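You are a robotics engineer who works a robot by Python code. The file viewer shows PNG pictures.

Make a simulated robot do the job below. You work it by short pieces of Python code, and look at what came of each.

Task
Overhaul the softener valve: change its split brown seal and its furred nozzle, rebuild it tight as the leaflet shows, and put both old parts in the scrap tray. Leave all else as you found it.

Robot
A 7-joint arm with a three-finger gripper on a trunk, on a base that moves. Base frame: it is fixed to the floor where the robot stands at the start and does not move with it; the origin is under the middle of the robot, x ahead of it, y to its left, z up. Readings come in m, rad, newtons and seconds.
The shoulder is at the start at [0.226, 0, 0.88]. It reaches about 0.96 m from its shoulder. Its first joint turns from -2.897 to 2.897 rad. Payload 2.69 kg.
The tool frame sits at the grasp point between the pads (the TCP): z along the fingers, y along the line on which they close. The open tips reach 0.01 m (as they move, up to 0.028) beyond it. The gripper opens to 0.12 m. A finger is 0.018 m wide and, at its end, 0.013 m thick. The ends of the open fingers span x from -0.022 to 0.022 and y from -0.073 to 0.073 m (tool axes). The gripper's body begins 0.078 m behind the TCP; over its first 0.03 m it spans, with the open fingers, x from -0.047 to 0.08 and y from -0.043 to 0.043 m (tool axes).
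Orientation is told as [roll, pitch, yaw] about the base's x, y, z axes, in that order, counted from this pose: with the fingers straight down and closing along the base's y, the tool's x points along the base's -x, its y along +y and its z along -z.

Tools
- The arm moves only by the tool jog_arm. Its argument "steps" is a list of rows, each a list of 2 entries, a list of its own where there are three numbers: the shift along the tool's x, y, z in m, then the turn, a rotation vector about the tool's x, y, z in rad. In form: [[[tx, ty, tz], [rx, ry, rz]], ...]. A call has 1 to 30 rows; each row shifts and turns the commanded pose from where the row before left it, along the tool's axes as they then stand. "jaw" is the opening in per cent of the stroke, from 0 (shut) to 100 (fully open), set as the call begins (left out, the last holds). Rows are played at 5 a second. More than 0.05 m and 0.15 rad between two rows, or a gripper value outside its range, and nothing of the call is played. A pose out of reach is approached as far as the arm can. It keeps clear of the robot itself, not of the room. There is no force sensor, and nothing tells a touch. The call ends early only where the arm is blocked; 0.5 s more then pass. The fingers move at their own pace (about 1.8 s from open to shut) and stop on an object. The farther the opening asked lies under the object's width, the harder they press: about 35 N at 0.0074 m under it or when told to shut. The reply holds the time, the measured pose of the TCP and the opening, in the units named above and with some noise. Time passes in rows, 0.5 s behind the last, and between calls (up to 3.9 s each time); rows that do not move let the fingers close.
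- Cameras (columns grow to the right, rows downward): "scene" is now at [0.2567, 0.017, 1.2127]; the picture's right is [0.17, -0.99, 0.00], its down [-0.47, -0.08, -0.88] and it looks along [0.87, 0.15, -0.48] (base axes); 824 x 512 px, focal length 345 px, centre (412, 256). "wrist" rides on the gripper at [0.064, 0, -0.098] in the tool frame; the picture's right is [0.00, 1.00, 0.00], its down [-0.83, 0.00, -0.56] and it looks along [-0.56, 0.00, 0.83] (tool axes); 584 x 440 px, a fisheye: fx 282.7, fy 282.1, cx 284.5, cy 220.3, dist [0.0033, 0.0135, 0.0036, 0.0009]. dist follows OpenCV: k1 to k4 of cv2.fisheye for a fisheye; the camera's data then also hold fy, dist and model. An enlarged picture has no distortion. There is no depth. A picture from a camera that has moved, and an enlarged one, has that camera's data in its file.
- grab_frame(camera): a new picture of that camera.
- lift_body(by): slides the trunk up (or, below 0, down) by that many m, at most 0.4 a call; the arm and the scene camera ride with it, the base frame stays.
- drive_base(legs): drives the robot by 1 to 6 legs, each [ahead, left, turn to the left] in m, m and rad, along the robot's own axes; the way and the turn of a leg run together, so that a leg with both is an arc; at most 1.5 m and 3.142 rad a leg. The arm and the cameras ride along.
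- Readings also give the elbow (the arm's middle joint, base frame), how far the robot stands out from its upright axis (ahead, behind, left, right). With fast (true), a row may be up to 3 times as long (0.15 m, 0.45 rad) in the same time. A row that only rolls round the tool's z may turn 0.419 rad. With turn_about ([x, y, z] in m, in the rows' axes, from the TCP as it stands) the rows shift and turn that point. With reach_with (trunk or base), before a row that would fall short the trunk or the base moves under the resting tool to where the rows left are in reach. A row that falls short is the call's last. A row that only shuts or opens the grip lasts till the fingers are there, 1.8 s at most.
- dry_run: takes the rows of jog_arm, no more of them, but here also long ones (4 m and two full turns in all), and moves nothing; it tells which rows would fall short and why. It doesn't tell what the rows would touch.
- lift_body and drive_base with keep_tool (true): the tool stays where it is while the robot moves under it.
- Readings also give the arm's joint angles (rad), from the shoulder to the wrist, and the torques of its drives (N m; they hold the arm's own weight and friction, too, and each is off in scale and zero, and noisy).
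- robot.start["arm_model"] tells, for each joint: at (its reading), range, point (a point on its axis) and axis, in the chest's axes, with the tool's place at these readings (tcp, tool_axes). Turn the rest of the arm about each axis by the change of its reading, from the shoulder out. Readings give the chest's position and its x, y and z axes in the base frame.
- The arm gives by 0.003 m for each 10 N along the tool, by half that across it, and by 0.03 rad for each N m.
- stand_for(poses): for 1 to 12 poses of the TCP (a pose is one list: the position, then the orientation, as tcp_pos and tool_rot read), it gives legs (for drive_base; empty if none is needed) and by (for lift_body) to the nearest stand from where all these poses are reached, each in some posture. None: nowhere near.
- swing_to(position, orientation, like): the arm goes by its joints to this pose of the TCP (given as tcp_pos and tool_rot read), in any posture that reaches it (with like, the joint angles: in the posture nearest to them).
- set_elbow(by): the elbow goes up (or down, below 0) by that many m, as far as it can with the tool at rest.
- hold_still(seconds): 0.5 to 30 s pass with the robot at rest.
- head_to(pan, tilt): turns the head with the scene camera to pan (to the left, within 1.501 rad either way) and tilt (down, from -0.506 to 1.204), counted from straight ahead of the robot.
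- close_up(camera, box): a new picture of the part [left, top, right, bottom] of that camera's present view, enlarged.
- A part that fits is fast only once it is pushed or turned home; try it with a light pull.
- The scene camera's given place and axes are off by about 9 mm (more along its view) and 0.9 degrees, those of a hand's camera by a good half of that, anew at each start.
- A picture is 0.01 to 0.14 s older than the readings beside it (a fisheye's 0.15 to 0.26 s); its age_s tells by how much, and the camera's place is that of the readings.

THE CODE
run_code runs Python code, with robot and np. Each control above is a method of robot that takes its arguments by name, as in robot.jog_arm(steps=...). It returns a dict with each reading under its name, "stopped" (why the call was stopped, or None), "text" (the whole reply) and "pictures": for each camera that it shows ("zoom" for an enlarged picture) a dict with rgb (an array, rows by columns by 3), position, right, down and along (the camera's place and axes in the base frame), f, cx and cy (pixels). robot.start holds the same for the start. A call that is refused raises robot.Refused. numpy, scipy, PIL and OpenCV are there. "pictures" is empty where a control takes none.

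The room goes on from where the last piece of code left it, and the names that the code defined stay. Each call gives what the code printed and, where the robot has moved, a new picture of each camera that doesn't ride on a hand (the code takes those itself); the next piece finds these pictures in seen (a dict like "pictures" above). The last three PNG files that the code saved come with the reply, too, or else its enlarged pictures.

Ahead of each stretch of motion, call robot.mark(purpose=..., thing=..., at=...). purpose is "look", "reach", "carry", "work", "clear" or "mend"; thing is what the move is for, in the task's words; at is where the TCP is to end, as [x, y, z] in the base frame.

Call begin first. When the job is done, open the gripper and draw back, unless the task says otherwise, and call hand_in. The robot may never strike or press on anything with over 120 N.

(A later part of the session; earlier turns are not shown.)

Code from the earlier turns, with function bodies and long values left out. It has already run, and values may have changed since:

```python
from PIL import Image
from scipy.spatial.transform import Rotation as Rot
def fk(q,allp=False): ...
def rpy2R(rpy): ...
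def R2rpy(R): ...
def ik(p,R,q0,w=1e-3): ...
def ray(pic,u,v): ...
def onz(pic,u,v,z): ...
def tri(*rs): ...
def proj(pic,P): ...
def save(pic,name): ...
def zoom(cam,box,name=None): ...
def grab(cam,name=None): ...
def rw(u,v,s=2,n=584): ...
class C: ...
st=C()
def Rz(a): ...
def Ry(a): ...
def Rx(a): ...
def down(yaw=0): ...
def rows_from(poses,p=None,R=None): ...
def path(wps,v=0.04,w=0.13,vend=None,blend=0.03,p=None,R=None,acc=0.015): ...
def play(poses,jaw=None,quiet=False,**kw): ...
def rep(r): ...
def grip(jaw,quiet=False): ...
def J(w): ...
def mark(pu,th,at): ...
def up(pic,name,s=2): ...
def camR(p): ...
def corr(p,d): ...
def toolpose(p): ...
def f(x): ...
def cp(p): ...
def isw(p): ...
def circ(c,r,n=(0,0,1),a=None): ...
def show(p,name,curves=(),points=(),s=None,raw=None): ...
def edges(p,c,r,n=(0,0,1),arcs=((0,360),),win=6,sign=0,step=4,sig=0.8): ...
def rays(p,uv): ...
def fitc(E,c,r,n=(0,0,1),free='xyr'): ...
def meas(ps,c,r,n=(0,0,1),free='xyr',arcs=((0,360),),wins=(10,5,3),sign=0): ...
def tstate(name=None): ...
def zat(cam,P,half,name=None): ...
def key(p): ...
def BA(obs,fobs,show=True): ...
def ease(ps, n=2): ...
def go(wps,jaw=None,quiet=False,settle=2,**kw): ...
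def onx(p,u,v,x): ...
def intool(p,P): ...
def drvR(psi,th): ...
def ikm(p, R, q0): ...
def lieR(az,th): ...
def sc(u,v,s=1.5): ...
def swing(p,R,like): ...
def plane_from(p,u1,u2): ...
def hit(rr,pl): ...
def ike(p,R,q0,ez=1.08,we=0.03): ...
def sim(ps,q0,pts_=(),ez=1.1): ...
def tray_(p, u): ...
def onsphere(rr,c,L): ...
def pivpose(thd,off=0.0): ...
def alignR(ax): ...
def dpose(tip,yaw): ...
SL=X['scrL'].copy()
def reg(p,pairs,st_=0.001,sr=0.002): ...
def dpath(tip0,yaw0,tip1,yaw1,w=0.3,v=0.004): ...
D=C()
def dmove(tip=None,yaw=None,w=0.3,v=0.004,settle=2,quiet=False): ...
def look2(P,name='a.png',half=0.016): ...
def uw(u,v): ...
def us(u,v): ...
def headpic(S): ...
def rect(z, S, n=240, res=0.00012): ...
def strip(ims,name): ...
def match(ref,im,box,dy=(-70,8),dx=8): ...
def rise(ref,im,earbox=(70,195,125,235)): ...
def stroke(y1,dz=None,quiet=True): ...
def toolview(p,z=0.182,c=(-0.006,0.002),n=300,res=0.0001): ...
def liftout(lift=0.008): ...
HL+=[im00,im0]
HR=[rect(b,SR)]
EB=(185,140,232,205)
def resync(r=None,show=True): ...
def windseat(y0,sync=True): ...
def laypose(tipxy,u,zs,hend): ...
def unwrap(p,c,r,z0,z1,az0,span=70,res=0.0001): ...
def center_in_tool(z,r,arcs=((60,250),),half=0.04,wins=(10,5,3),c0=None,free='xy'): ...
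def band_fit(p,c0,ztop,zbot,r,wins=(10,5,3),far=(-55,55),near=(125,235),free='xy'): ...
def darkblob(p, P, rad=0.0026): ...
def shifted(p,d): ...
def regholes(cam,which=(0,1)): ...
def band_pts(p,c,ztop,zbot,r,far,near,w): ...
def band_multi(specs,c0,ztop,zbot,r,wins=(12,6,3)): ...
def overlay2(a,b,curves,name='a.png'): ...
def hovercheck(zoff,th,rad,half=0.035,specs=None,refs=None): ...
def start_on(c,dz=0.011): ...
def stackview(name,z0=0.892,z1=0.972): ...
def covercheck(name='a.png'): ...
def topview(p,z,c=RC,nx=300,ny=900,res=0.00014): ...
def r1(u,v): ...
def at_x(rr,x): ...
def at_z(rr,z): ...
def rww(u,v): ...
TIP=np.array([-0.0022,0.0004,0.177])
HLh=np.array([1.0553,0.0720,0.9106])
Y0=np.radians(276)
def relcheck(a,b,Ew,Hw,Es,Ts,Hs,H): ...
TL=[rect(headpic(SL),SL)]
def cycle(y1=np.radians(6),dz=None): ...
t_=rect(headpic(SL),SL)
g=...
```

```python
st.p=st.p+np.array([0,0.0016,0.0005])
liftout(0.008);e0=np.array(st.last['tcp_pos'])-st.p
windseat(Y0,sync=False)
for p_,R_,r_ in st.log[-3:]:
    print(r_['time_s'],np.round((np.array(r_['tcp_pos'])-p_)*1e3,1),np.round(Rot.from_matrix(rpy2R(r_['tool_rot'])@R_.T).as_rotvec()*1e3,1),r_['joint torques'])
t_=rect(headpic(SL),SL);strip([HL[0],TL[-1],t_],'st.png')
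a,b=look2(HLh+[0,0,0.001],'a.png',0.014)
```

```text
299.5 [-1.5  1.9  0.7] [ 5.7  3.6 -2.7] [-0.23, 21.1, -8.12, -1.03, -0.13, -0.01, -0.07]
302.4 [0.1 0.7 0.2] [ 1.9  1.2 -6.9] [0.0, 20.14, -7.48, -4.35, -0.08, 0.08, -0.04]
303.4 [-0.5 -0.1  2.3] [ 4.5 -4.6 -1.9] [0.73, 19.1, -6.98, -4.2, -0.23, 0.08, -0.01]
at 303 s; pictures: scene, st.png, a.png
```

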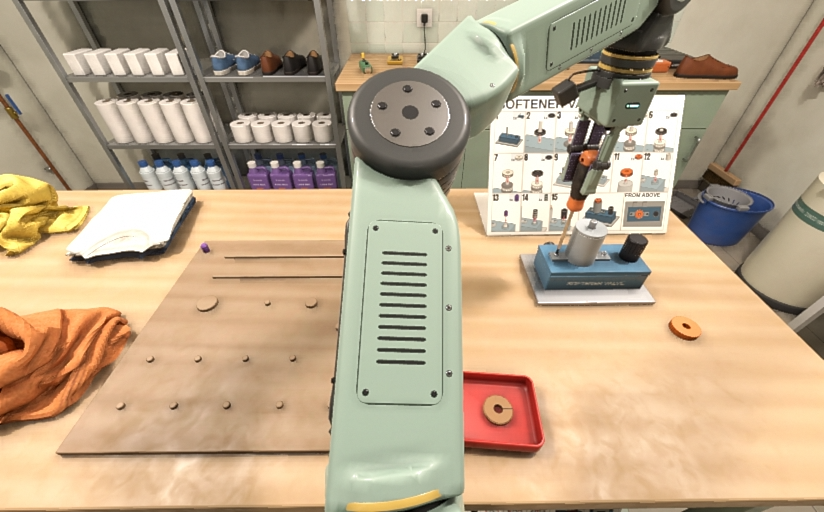

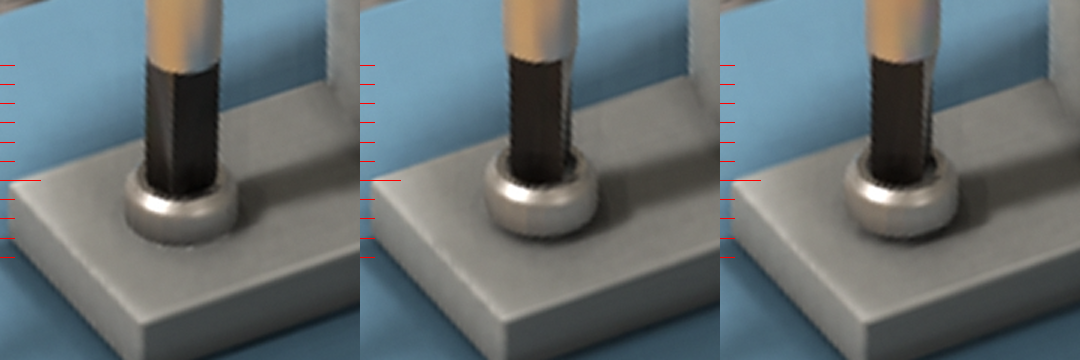

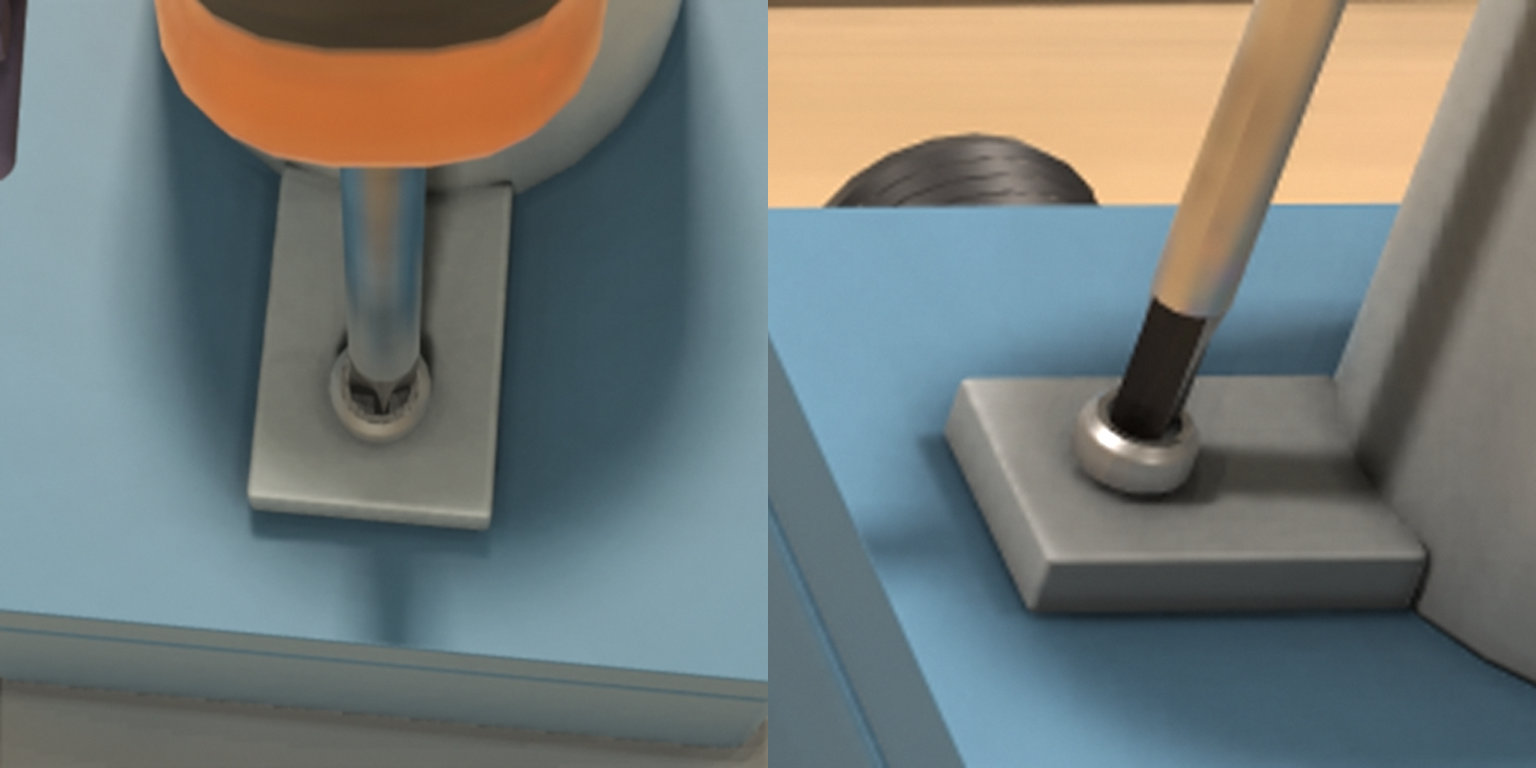

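```python
h0=rise(HL[0],rect(headpic(SL),SL))[0]
r=stroke(np.radians(141),dz=-0.0007,quiet=False);TL.append(rect(headpic(SL),SL));h1=rise(HL[0],TL[-1])[0];print(h0,h1)
if h0-h1>0.15 and abs(r['joint torques'][6])<0.25:
    r=stroke(np.radians(6),quiet=False);TL.append(rect(headpic(SL),SL));print(rise(HL[0],TL[-1]))
strip([HL[0]]+TL[-2:],'st.png')
a,b=look2(HLh+[0,0,0.001],'a.png',0.014)
```

```text
t 305.4 cmd [1.0561 0.07   1.0799] err mm [-0.4  0.2  2.2] rot err [ 0.    -0.001 -0.005] w 0.0318 
   q [-0.103, 2.0, 1.363, 1.065, 1.276, 1.946, -0.377] tau [-0.53, 19.37, -7.56, -1.99, -0.15, 0.02, -0.05]
1.0 0.72
t 307.5 cmd [1.0522 0.071  1.0796] err mm [0.1 0.8 2. ] rot err [-0.007 -0.004 -0.001] w 0.0318 
   q [-0.103, 1.923, 1.229, 1.101, 1.388, 2.014, 1.934] tau [0.05, 20.24, -7.95, -1.06, -0.59, 0.61, -0.07]
(np.float64(0.34), np.float64(-0.12), np.float32(0.99), np.float32(1.0))
at 307 s; pictures: scene, st.png, a.png
```

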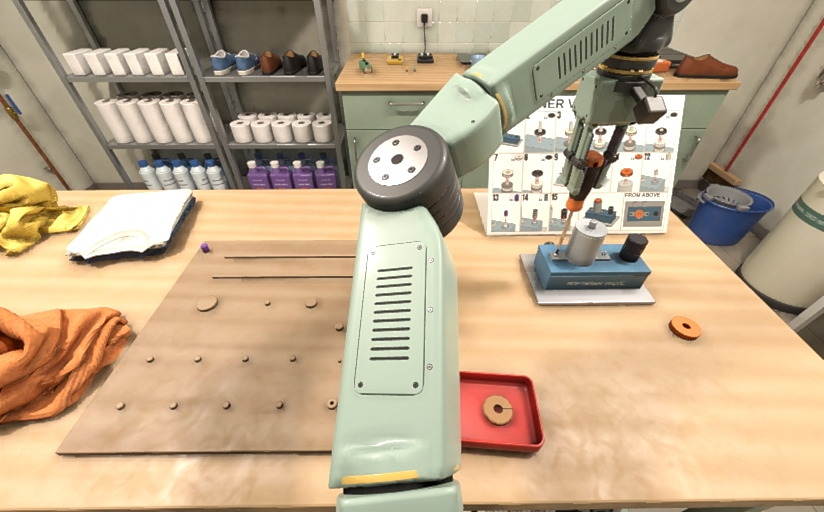

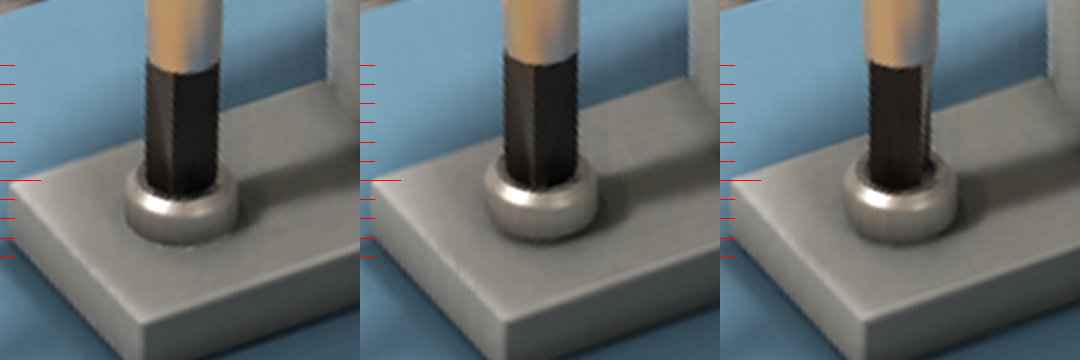

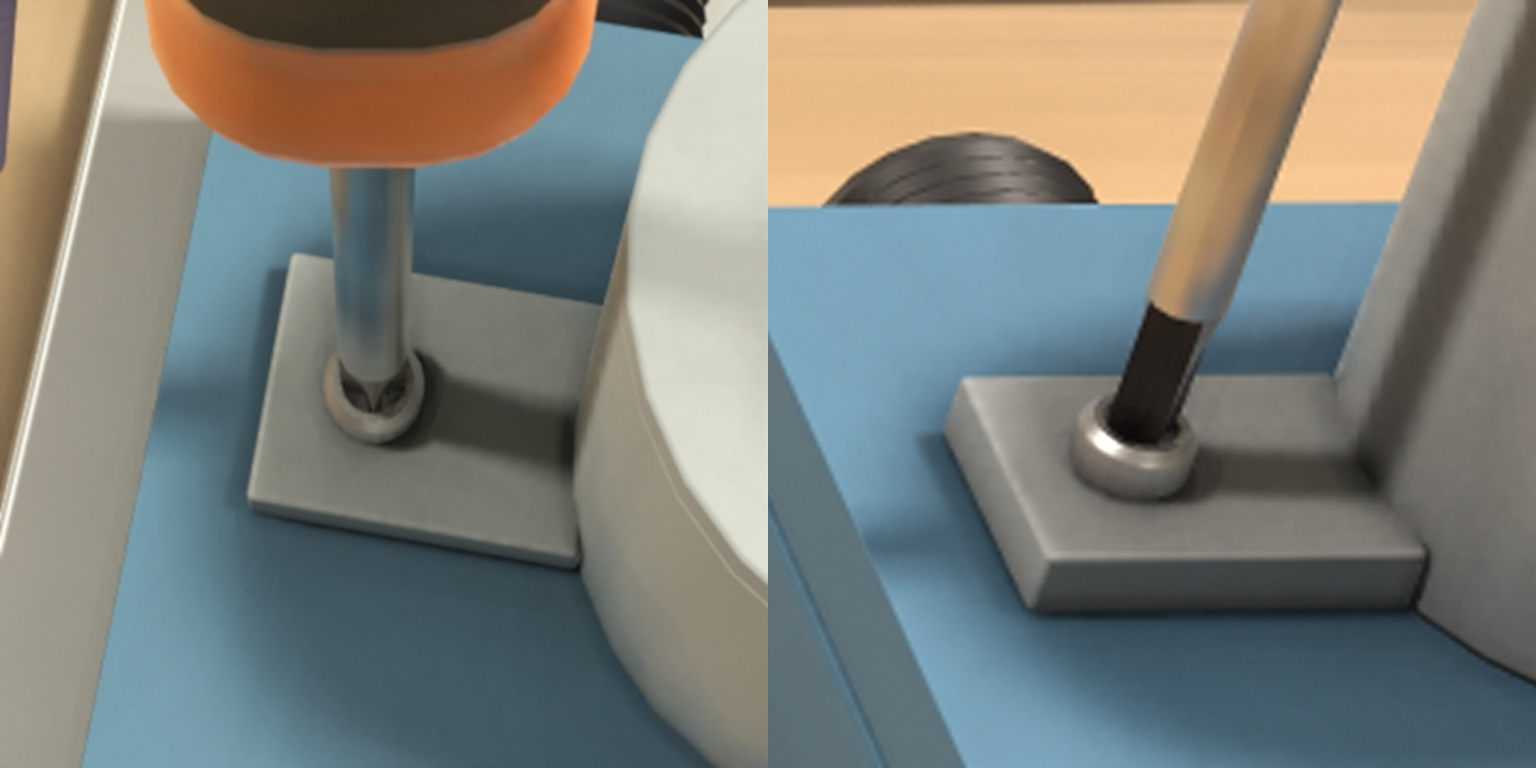

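```python
def tighten(ref,S,first,step=18,box=None,ymin=6,tmax=0.45):
    kw={} if box is None else dict(earbox=box)
    y=np.degrees(D.yaw)-first
    while True:
        r=stroke(np.radians(y));t=r['joint torques'][6]
        er=Rot.from_matrix(rpy2R(r['tool_rot'])@st.R.T).as_rotvec()
        im=rect(headpic(S),S);h=rise(ref,im,**kw)
        print(round(y),'tau',r['joint torques'][4:],'err',np.round((np.array(r['tcp_pos'])-st.p)*1e3,1),'rot',np.round(er,3),'w',r['gripper_width'],'h',h[0])
        if abs(t+0.05)>0.12 or y-step<ymin or h[0]<0.03: return im
        y-=step
st.p=st.p+np.array([0,0.0004,0])
liftout(0.008);D.seat=D.seat+[0,0,-0.0004];windseat(Y0,sync=False);rep(st.last)
e=np.array(st.last['tcp_pos'])-st.p
assert e[2]<0.0042
im=tighten(HL[0],SL,110,25)
strip([HL[0],TL[-1],im],'st.png')
a,b=look2(HLh+[0,0,0.001],'a.png',0.014)
```

```text
t 312.2 cmd [1.0541 0.0735 1.0792] err mm [-1.8  1.8  2.2] rot err [ 0.002 -0.008  0.002] w 0.0318 
   q [-0.141, 2.126, 1.557, 1.096, 1.077, 1.824, -2.702] tau [0.02, 18.09, -7.67, -3.51, -0.52, 0.07, -0.04]
166 tau [-0.06, 0.04, -0.07] err [-0.2  1.   2.5] rot [-0.    -0.005 -0.006] w 0.0318 h 0.1
141 tau [-0.2, -0.07, -0.08] err [-0.1 -0.5  2.5] rot [ 0.003 -0.004 -0.002] w 0.0318 h 0.03
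116 tau [-0.61, -0.19, 0.01] err [-1.2 -0.4  3.2] rot [ 0.007 -0.005 -0.002] w 0.0318 h -0.03
at 315 s; pictures: scene, st.png, a.png
```

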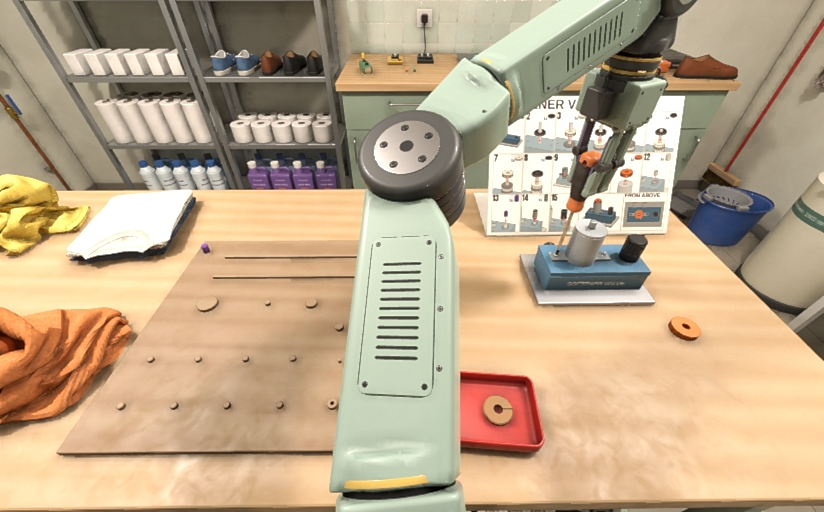

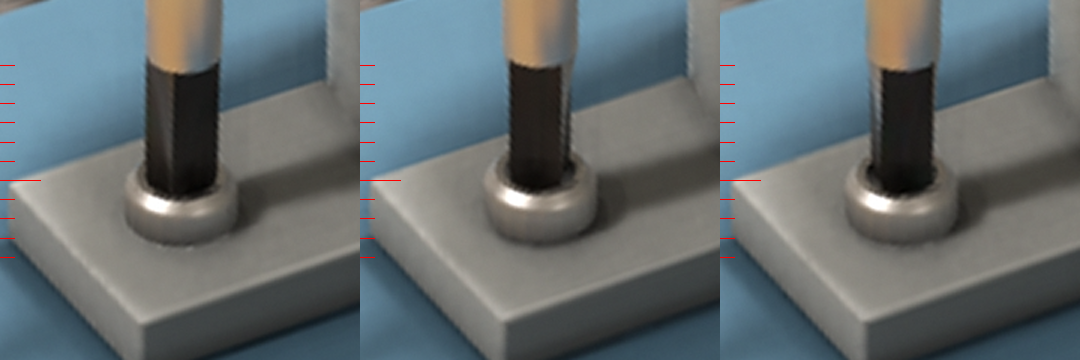

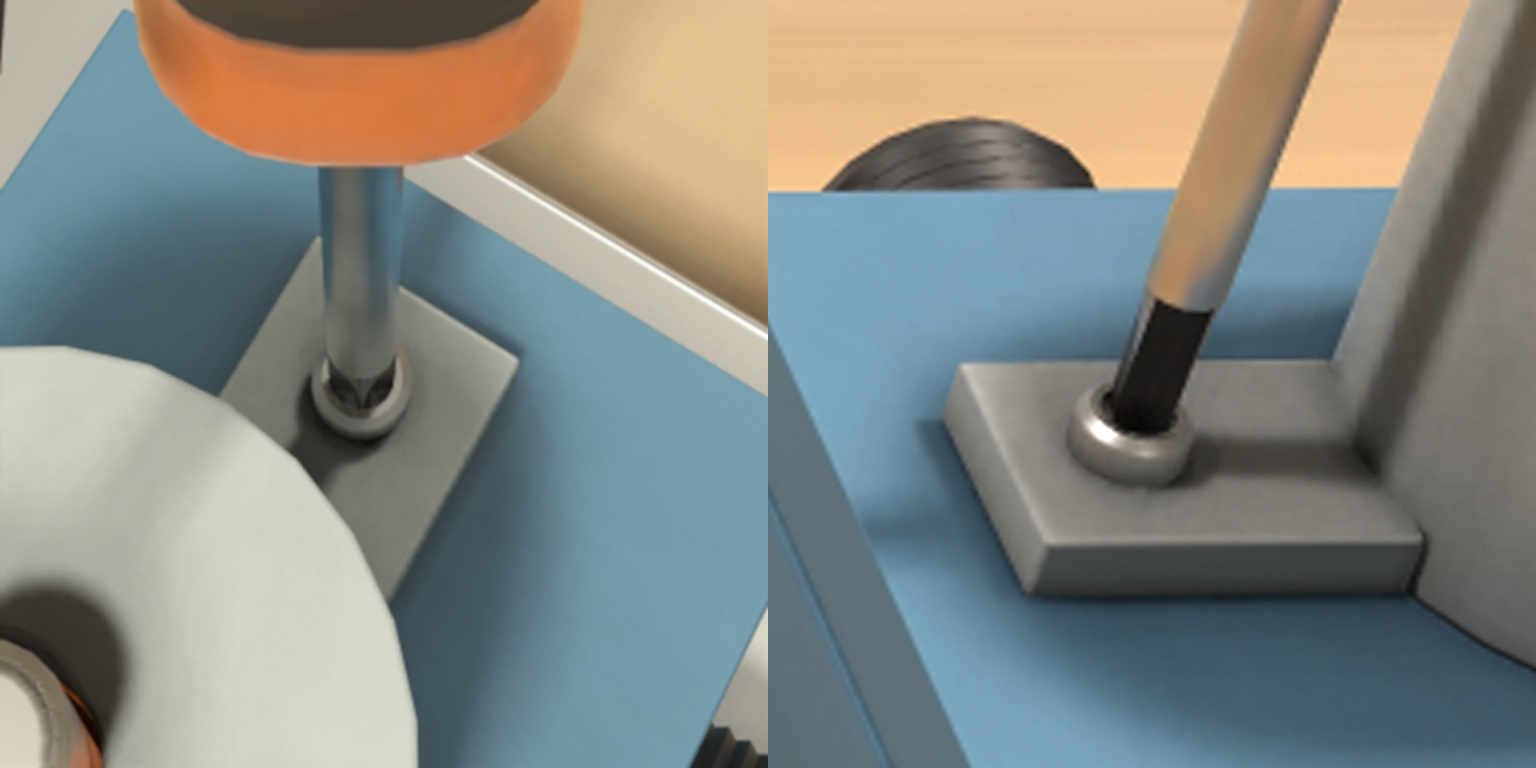

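```python
def tstep(ref,S,deg,dz=None,box=None):
    kw={} if box is None else dict(earbox=box)
    r=stroke(D.yaw-np.radians(deg),dz=dz)
    er=Rot.from_matrix(rpy2R(r['tool_rot'])@st.R.T).as_rotvec()
    im=rect(headpic(S),S);h=rise(ref,im,**kw)
    print(round(np.degrees(D.yaw)),'tau',r['joint torques'],'err',np.round((np.array(r['tcp_pos'])-st.p)*1e3,1),'rot',np.round(er,3),'w',r['gripper_width'],'h',h[0])
    return r['joint torques'][6],im
def tipview(name=None):
    z=zat('wrist',st.p+st.R@TIP,0.008);v=toolview(z,TIP[2]-0.003,(TIP[0],TIP[1]),n=300,res=0.00006)
    if name: Image.fromarray(v).save(name)
    return v
V=[tipview()];ims=[]
for k in range(3):
    t,im=tstep(HL[0],SL,15);V.append(tipview());ims.append(im)
    if abs(t+0.05)>0.2: break
Image.fromarray(np.hstack(V)).save('v.png');strip(ims,'st.png')
```

```text
101 tau [1.97, 20.74, -7.77, -1.74, -0.57, -0.24, -0.05] err [-0.3 -0.4  3.2] rot [ 0.003  0.002 -0.004] w 0.0318 h -0.08
86 tau [0.77, 21.07, -7.8, -2.07, -0.2, -0.06, -0.01] err [-1.3 -1.4  2.1] rot [ 0.009 -0.003 -0.003] w 0.0318 h -0.1
71 tau [0.86, 20.95, -8.02, -1.47, -0.46, 0.19, -0.01] err [-0.6 -1.1  2.3] rot [ 0.006 -0.003 -0.007] w 0.0318 h -0.14
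at 317 s; pictures: scene, v.png, st.png
```

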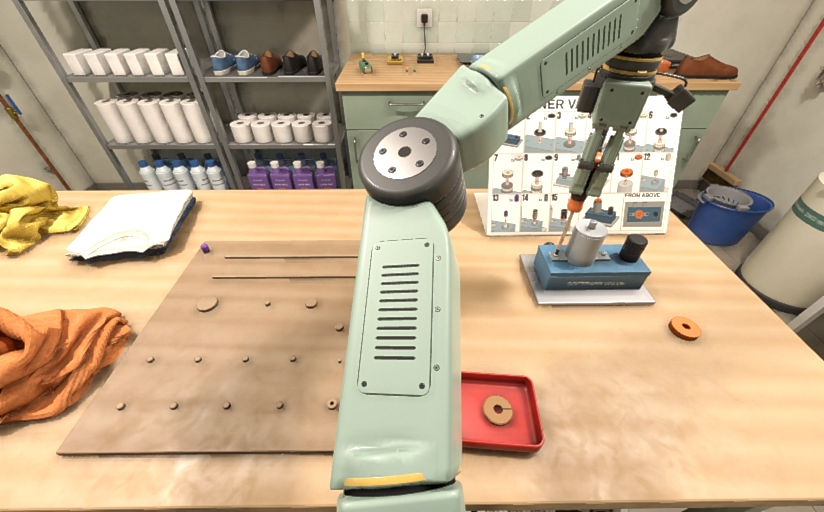

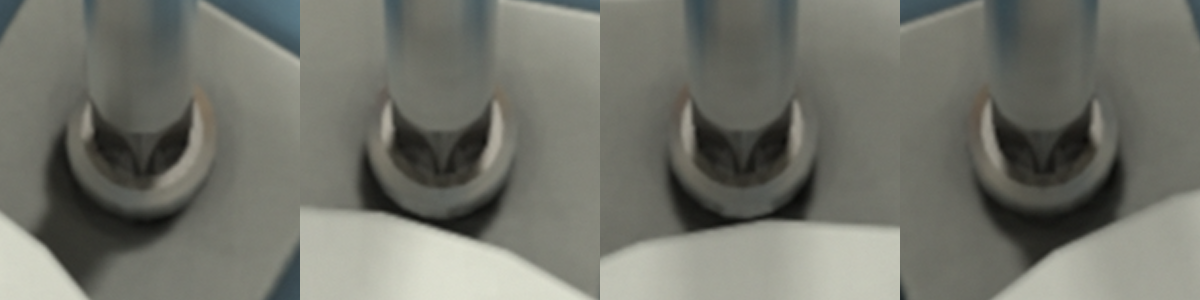

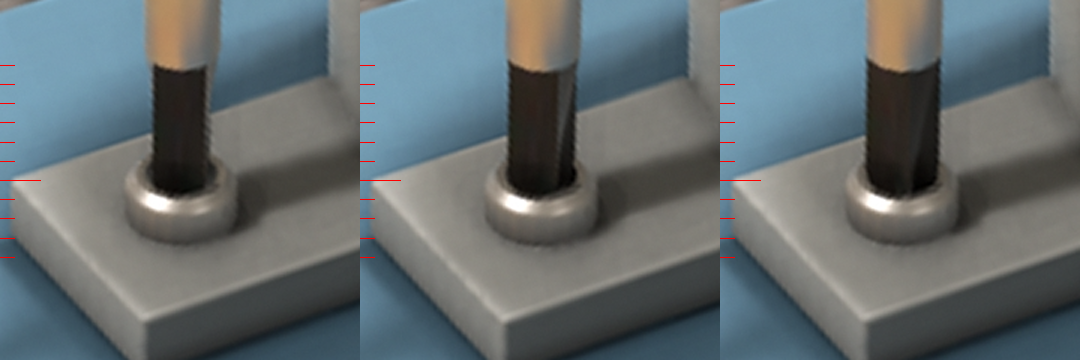

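```python
V=[tipview()];ims=[]
for k in range(4):
    t,im=tstep(HL[0],SL,16);V.append(tipview());ims.append(im)
    if abs(t+0.05)>0.17: break
Image.fromarray(np.hstack(V)).save('v.png');strip(ims,'st.png')
```

```text
55 tau [1.6, 20.16, -7.01, -0.89, -0.7, 0.11, -0.01] err [-1.3 -1.6  3.3] rot [ 0.008 -0.001 -0.008] w 0.0318 h -0.12
39 tau [0.61, 19.66, -7.26, -0.95, -0.5, -0.22, 0.01] err [-1.5  0.3  3.1] rot [ 0.    -0.006 -0.003] w 0.0318 h -0.18
23 tau [0.4, 19.73, -8.08, -0.66, -0.47, 0.24, 0.0] err [-0.9  0.   3.2] rot [ 0.004 -0.001  0.001] w 0.0318 h -0.22
7 tau [1.37, 20.74, -7.85, -1.23, -0.45, 0.26, -0.05] err [-1.1 -0.3  1.5] rot [ 0.001 -0.002 -0.   ] w 0.0318 h -0.29
at 320 s; pictures: scene, v.png, st.png
```

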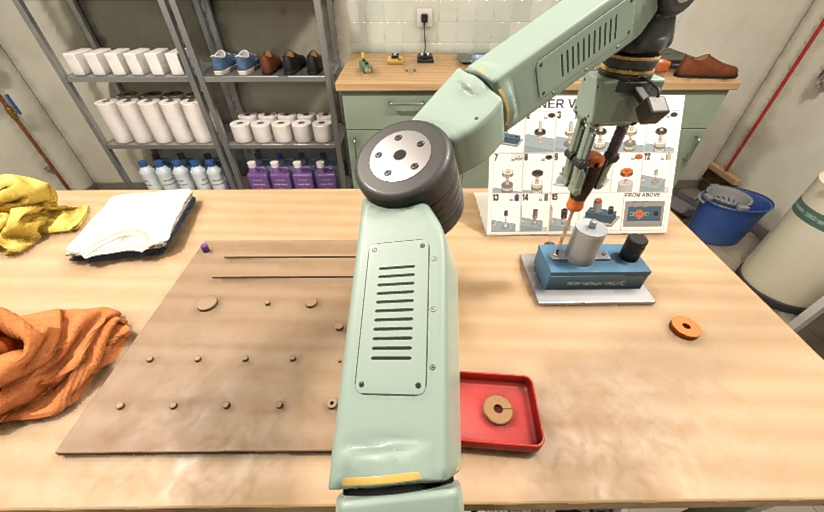

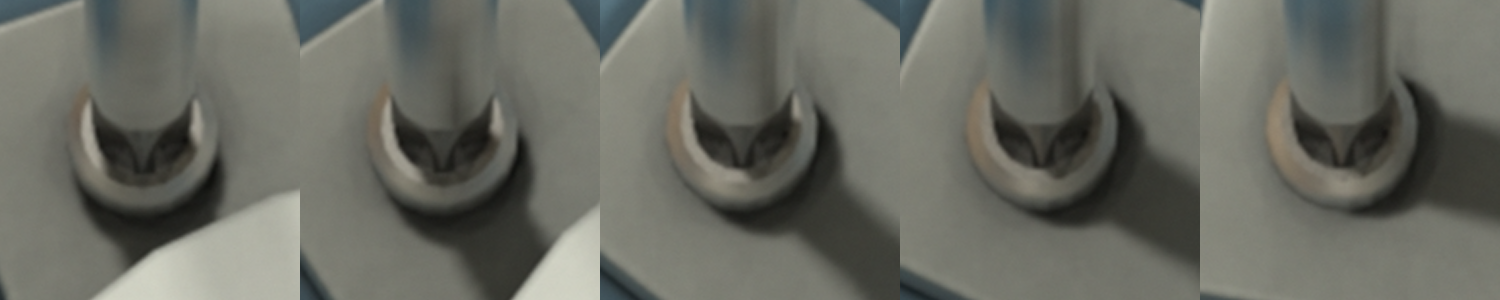

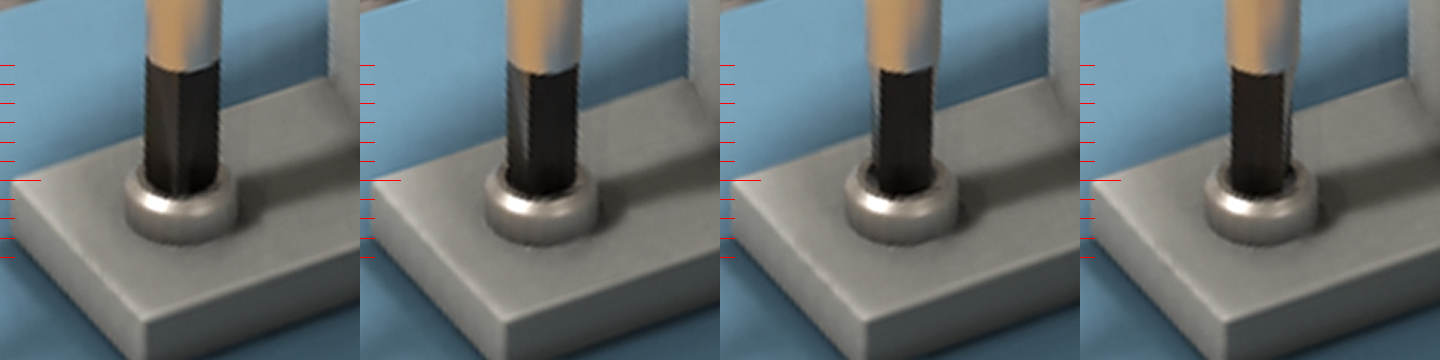

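```python
V=[tipview()];ims=[]
for k in range(3):
    t,im=tstep(HL[0],SL,15);V.append(tipview());ims.append(im)
    if abs(t+0.05)>0.17: break
Image.fromarray(np.hstack(V)).save('v.png');strip([HL[0]]+ims,'st.png')
print(match(HL[0],im,(70,195,125,235),dy=(-12,12)),match(HL[0],im,(10,10,60,40),dy=(-12,12)),match(HL[0],im,(86,130,156,150)))
```

```text
-8 tau [0.1, 19.4, -8.14, -1.3, -0.2, -0.1, -0.06] err [-1.5 -1.1  1.4] rot [ 0.008 -0.002 -0.002] w 0.0318 h -0.28
-23 tau [0.44, 19.25, -7.31, -1.08, -0.33, 0.05, -0.01] err [-0.5 -0.3  2.9] rot [ 0.003 -0.002 -0.002] w 0.0318 h -0.28
-38 tau [0.17, 20.61, -7.67, -1.03, -0.05, -0.06, 0.02] err [-0.8 -0.3  2.9] rot [ 0.006 -0.001  0.   ] w 0.0318 h -0.17
(np.float64(0.018205407053232193), np.float64(0.24), np.float32(0.9962916)) (np.float64(-0.344683234333992), np.float64(0.48), np.float32(0.397392)) (np.float64(-0.14794284135103225), np.float64(0.0), np.float32(0.994537))
at 322 s; pictures: scene, v.png, st.png
```

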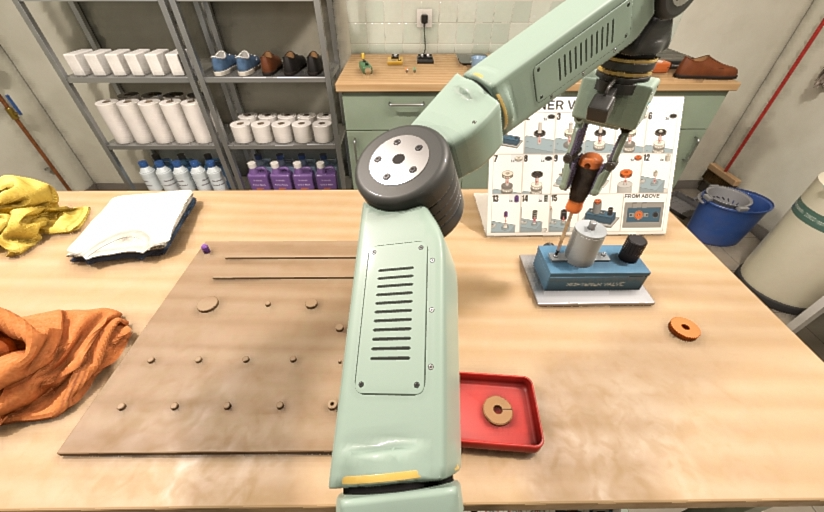

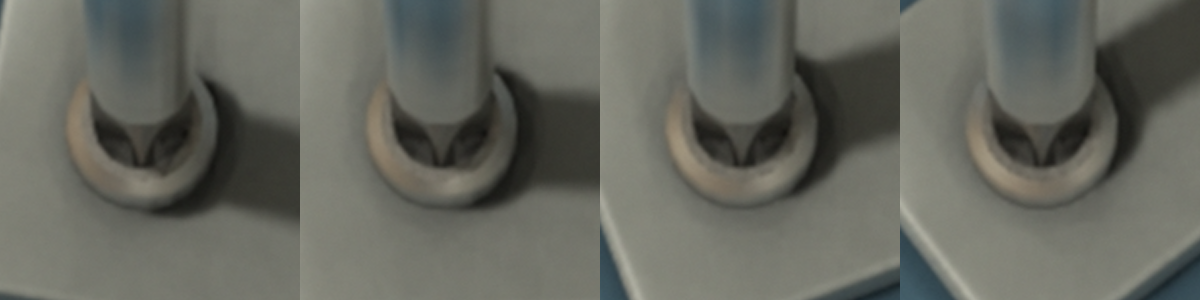

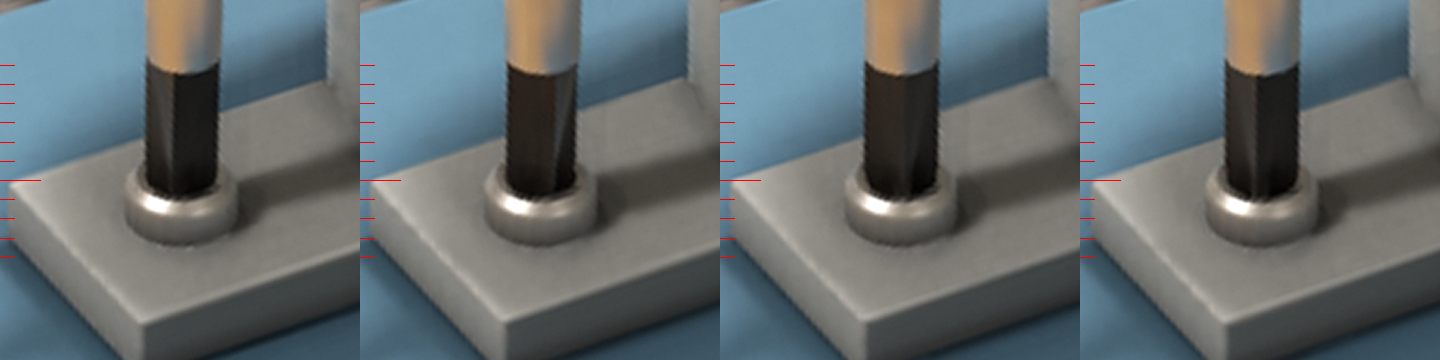

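```python
liftout(0.008)
Y1=D.yaw+np.pi
r=play(ease(dpath(D.tip,D.yaw,D.tip,Y1,w=0.43),1),fast=True);D.yaw=Y1
a,b=look2(SL+[0,0,0.001],'a.png',0.012)
print(np.degrees(Y1))
```

```text
t 325.2 cmd [1.0562 0.07   1.0865] err mm [-1.   1.1  2.4] rot err [ 0.    -0.    -0.003] w 0.0318 
   q [-0.112, 2.089, 1.499, 1.051, 1.14, 1.876, -0.361] tau [-0.14, 20.48, -7.92, -3.14, -0.17, -0.07, -0.04]
142.00000000000003
at 325 s; pictures: scene, a.png
```

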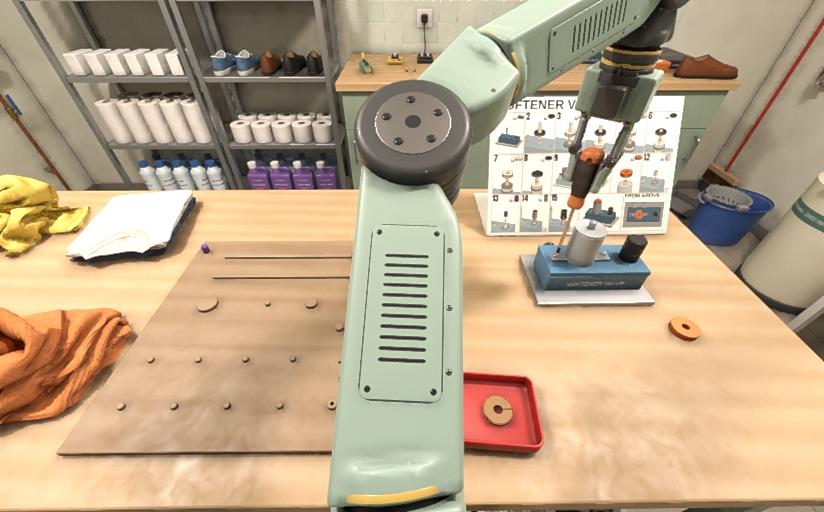

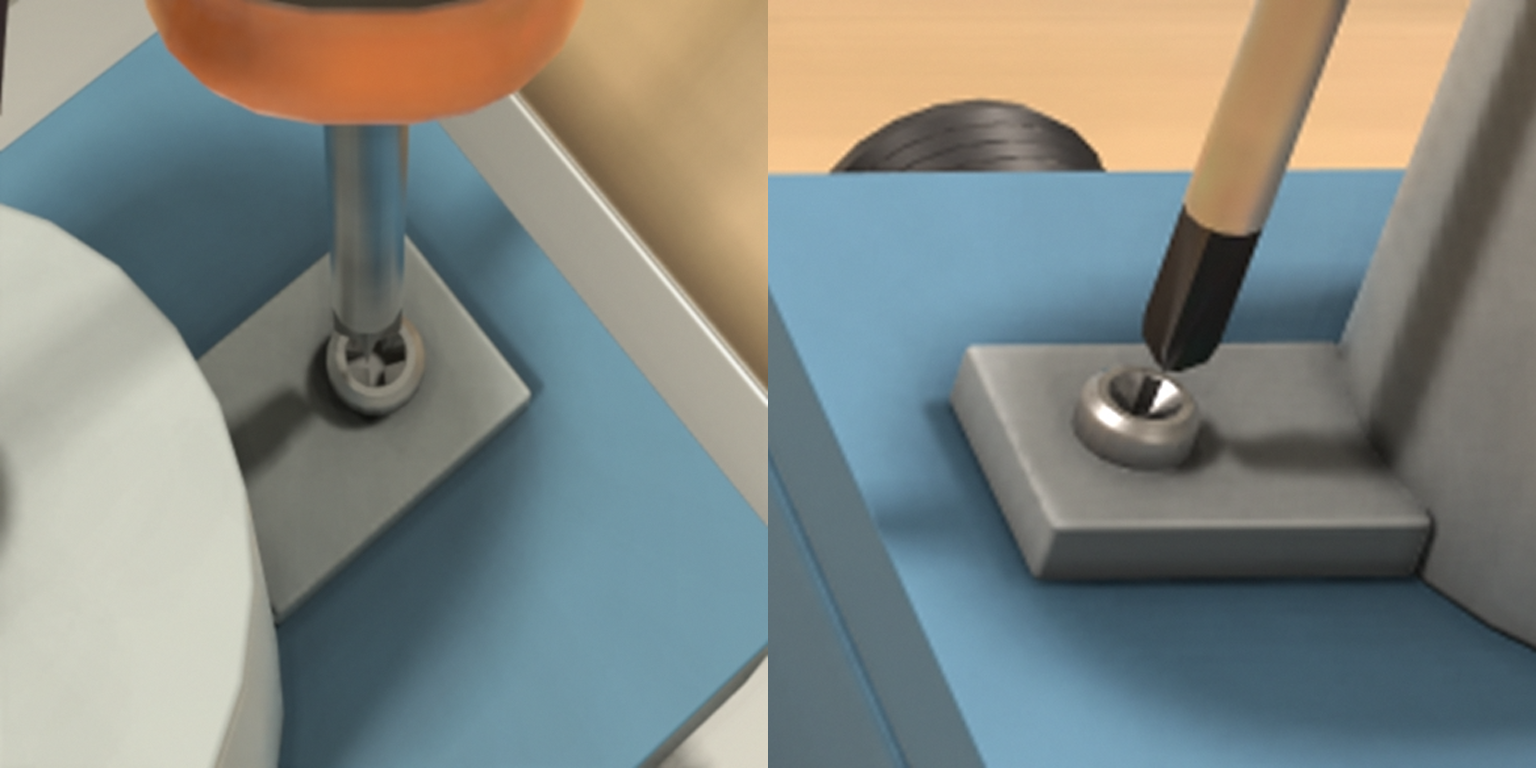

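```python
D.seat=D.seat+[0.0007,0.0004,-0.0003]
play([dpose(D.seat+[0,0,0.008*f],D.yaw) for f in (0.6,0.3,0.1,0)]);D.tip=D.seat.copy()
def habs(ref,im): return round(match(ref,im,(86,130,156,150))[0],2)
V=[tipview()];ims=[]
for k in range(3):
    t,im=tstep(HL[0],SL,25);V.append(tipview());ims.append(im);print('   abs',habs(HL[0],im))
    if abs(t+0.05)>0.17: break
Image.fromarray(np.hstack(V)).save('v.png');strip([HL[0]]+ims,'st.png')
```

```text
t 326.2 cmd [1.0569 0.0704 1.0782] err mm [-1.6  0.3  2.4] rot err [-0.003 -0.007 -0.004] w 0.0318 
   q [-0.122, 2.082, 1.499, 1.079, 1.145, 1.857, -0.37] tau [0.32, 18.28, -7.06, -2.59, -0.42, 0.07, 0.01]
117 tau [0.22, 18.72, -7.2, -1.62, -0.57, 0.3, 0.04] err [-1.  -1.2  3. ] rot [ 0.003 -0.005 -0.   ] w 0.0318 h -0.18
   abs -0.15
92 tau [0.99, 18.9, -7.1, -2.66, -0.21, 0.2, 0.1] err [-0.5 -0.8  3. ] rot [-0.002  0.001 -0.003] w 0.0318 h -0.16
   abs -0.19
67 tau [0.16, 18.38, -7.68, -2.74, -0.21, 0.13, 0.14] err [-1.1 -0.2  2.5] rot [-0.003 -0.001  0.001] w 0.0318 h -0.16
   abs -0.18
at 329 s; pictures: scene, v.png, st.png
```

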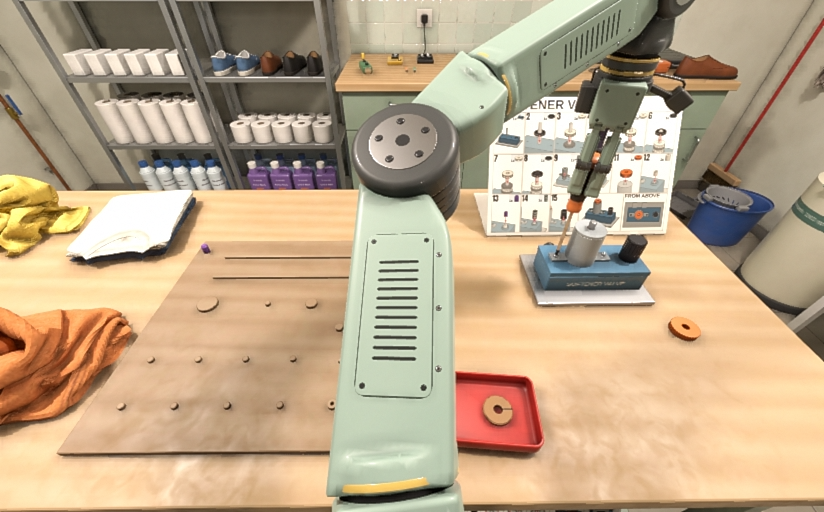

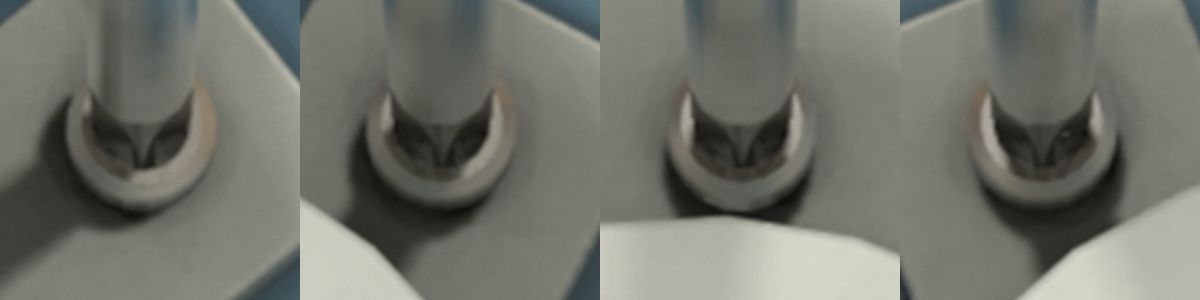

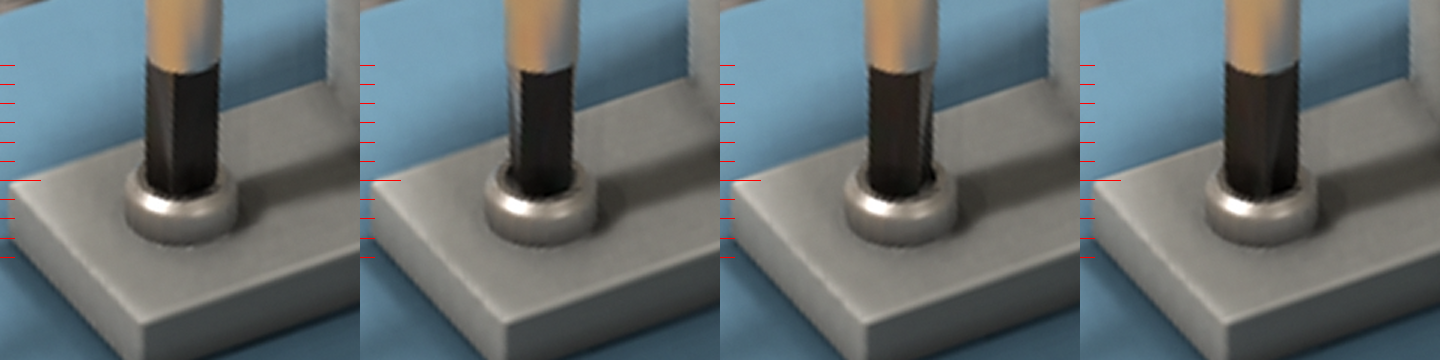

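```python
print('L',[rise(HL[0],t)[0] for t in HL]);print('R',[rise(HR[0],t,EB)[0] for t in HR])
for i,(p_,R_,r_) in enumerate(st.log):
    if abs(R_[2,2]+1)<0.002 and 1.07<p_[2]<1.11 and abs(p_[0]-1.055)<0.02 and r_['time_s']<200:
        yaw=np.degrees(np.arctan2(-R_[1,0],-R_[0,0]))%360
        print(i,r_['time_s'],np.round(p_,4),round(yaw),np.round((np.array(r_['tcp_pos'])-p_)*1e3,1),round(Rot.from_matrix(rpy2R(r_['tool_rot'])@R_.T).as_rotvec()[2],3),r_['joint torques'][6],r_['gripper_width'])
strip(HL[:4],'st.png');strip(HR[:4],'st2.png')
```

```text
L [np.float64(0.0), np.float64(0.59), np.float64(1.11), np.float64(1.81), np.float64(1.83), np.float64(2.47), np.float64(2.88), np.float64(2.79), np.float64(3.01), np.float64(2.79)]
R [np.float64(-0.0), np.float64(0.48), np.float64(1.04), np.float64(1.67), np.float64(0.49), np.float64(2.31), np.float64(3.13), np.float64(3.09), np.float64(3.01)]
16 46.5 [1.0544 0.072  1.1006] 57 [ 0.2 -1.1  0.9] 0.005 -0.11 0.0318
17 48.2 [1.0507 0.0728 1.0927] 360 [ 1.1 -1.  -1.9] -0.001 -0.08 0.0318
18 49.5 [1.0501 0.0733 1.0867] 360 [0.2 0.4 2.3] 0.003 -0.03 0.0318
19 51.1 [1.0506 0.0703 1.0867] 46 [ 0.7 -0.5  1.1] 0.003 -0.03 0.0318
20 54.8 [1.055  0.0762 1.087 ] 270 [-0.4 -1.2  1.1] 0.001 -0.03 0.0318
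21 58.4 [1.0501 0.0733 1.0872] 360 [-1.9 -0.5  1. ] 0.001 -0.03 0.0318
22 61.9 [1.055  0.0762 1.0877] 270 [-0.2  0.8  1.7] -0.0 -0.01 0.0318
23 65.3 [1.0501 0.0733 1.0877] 360 [-0.6 -0.3  1.7] 0.005 -0.09 0.0318
24 68.8 [1.055  0.0762 1.0882] 270 [-0.1  1.1  1.8] -0.0 0.04 0.0318
25 69.7 [1.055  0.0762 1.0952] 270 [-0.7  0.6 -0.2] 0.003 -0.08 0.0318
26 72.8 [1.0501 0.0733 1.0882] 360 [-0.7 -0.2  1.5] 0.002 0.0 0.0318
27 76.2 [1.055  0.0762 1.0887] 270 [-0.5 -1.2  2.2] -0.003 -0.04 0.0318
28 77.0 [1.055  0.0762 1.0957] 270 [-1.5  1.1 -1.9] -0.001 0.01 0.0318
29 80.1 [1.0501 0.0733 1.089 ] 360 [-2.4 -1.   1.1] -0.003 0.01 0.0318
30 83.5 [1.055  0.0762 1.0896] 270 [-1.6 -1.4  0.8] -0.002 -0.1 0.0318
31 84.5 [1.055  0.0762 1.0976] 270 [-2.6  1.  -4.3] 0.002 -0.03 0.0318
32 87.9 [1.0501 0.0733 1.0896] 360 [-3.  -0.7  1.3] -0.002 -0.01 0.0318
33 90.3 [1.0578 0.0713 1.0898] 180 [-1.1 -0.1  1.3] -0.003 -0.14 0.0318
34 92.2 [1.0578 0.0713 1.1078] 180 [-1.2 -0.1 -1.9] 0.001 -0.02 0.0318
35 95.0 [ 1.051  -0.0171  1.0947] 8 [-1.1  0.5 -3.2] 0.002 -0.01 0.0318
36 96.4 [ 1.0525 -0.0171  1.0877] 8 [-2.3  0.8 -0.3] 0.002 -0.07 0.0318
37 99.9 [ 1.0569 -0.0137  1.0887] 278 [-1.3 -0.9 -0.6] -0.003 -0.1 0.0318
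38 100.8 [ 1.0569 -0.0137  1.0977] 278 [-1.   0.4 -3.1] -0.001 -0.02 0.0318
39 104.0 [ 1.0525 -0.0171  1.0887] 8 [-1.6  0.3 -0.9] 0.001 -0.1 0.0318
40 107.4 [ 1.0569 -0.0137  1.0893] 278 [-2.5 -0.8 -0.5] -0.006 -0.07 0.0318
41 108.1 [ 1.0569 -0.0137  1.0983] 278 [-1.1 -0.3 -3.9] -0.004 -0.02 0.0318
42 111.2 [ 1.0525 -0.0171  1.0893] 8 [-0.9  0.1 -1.1] -0.002 -0.01 0.0318
43 114.8 [ 1.0569 -0.0137  1.0899] 278 [-1.9 -1.1 -0.2] -0.008 -0.08 0.0318
44 115.7 [ 1.0569 -0.0137  1.0989] 278 [-3.2 -0.4 -5.5] 0.0 -0.01 0.0318
45 118.9 [ 1.0525 -0.0171  1.0899] 8 [-4.6  1.   2.4] -0.005 -0.04 0.0318
46 122.3 [ 1.0569 -0.0137  1.0905] 278 [-3.2  0.7  3.1] -0.004 -0.04 0.0318
47 125.9 [ 1.0523 -0.0174  1.0995] 8 [-3.5 -1.4 -5.5] -0.001 -0.08 0.0318
48 128.6 [ 1.0521 -0.0174  1.0881] 8 [-0.1  0.4  2.1] 0.0 0.02 0.0318
49 132.0 [ 1.0559 -0.014   1.0887] 286 [0.3 1.2 2.9] 0.001 -0.08 0.0318
50 132.8 [ 1.0559 -0.014   1.0967] 286 [ 1.2  1.7 -1.3] -0.001 0.02 0.0318
51 135.0 [ 1.0561 -0.0218  1.0967] 106 [ 1.4  1.2 -1. ] -0.0 -0.17 0.0318
52 136.1 [ 1.0561 -0.0218  1.0887] 106 [-0.4  0.9  1.9] -0.0 -0.08 0.0318
53 138.6 [ 1.0566 -0.014   1.0888] 276 [-0.9  0.2  2.1] -0.003 -0.04 0.0318
at 329 s; pictures: st.png, st2.png
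```

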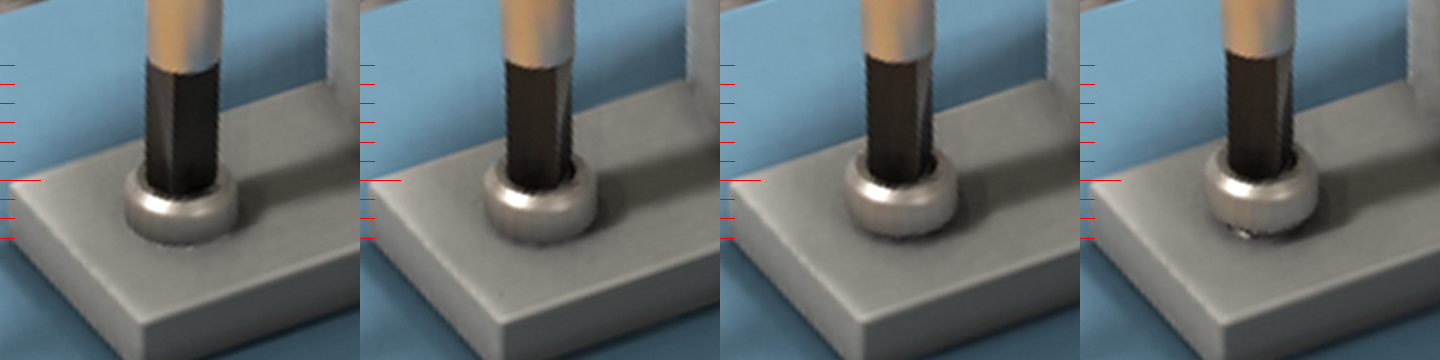

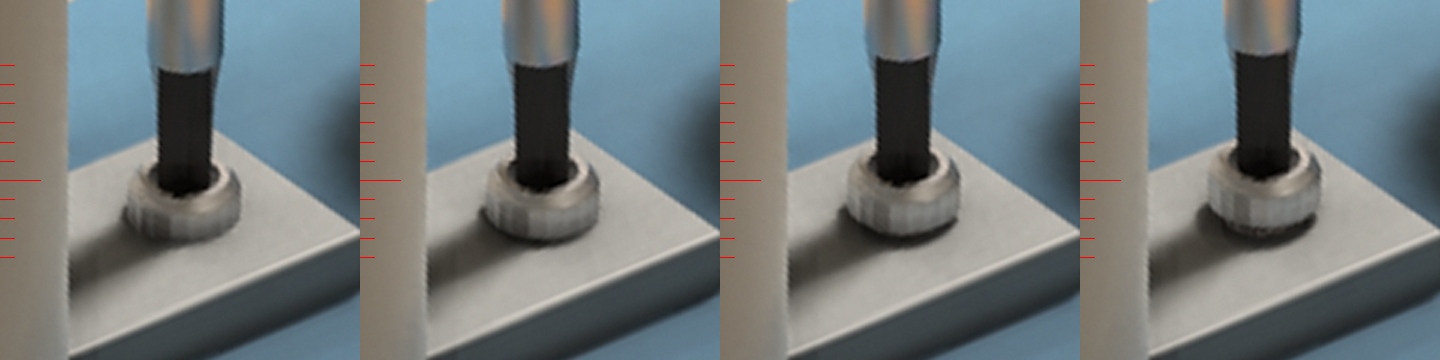

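```python
V=[tipview()];ims=[]
for k in range(2):
    t,im=tstep(HL[0],SL,30,dz=-0.0008);V.append(tipview());ims.append(im);print('   abs',habs(HL[0],im))
    if abs(t+0.05)>0.5: break
Image.fromarray(np.hstack(V)).resize((len(V)*450,450),Image.LANCZOS).save('v.png');strip([HL[0]]+ims,'st.png')
```

```text
37 tau [0.09, 17.65, -6.42, -1.41, -0.2, -0.09, 0.16] err [-0.9  1.2  3.5] rot [-0.001 -0.002  0.005] w 0.0318 h -0.09
   abs -0.16
7 tau [0.71, 17.28, -5.5, -0.99, -0.24, 0.03, 0.22] err [-2.5 -0.2  3.4] rot [-0.002 -0.002  0.008] w 0.0318 h -0.01
   abs -0.19
at 330 s; pictures: scene, v.png, st.png
```

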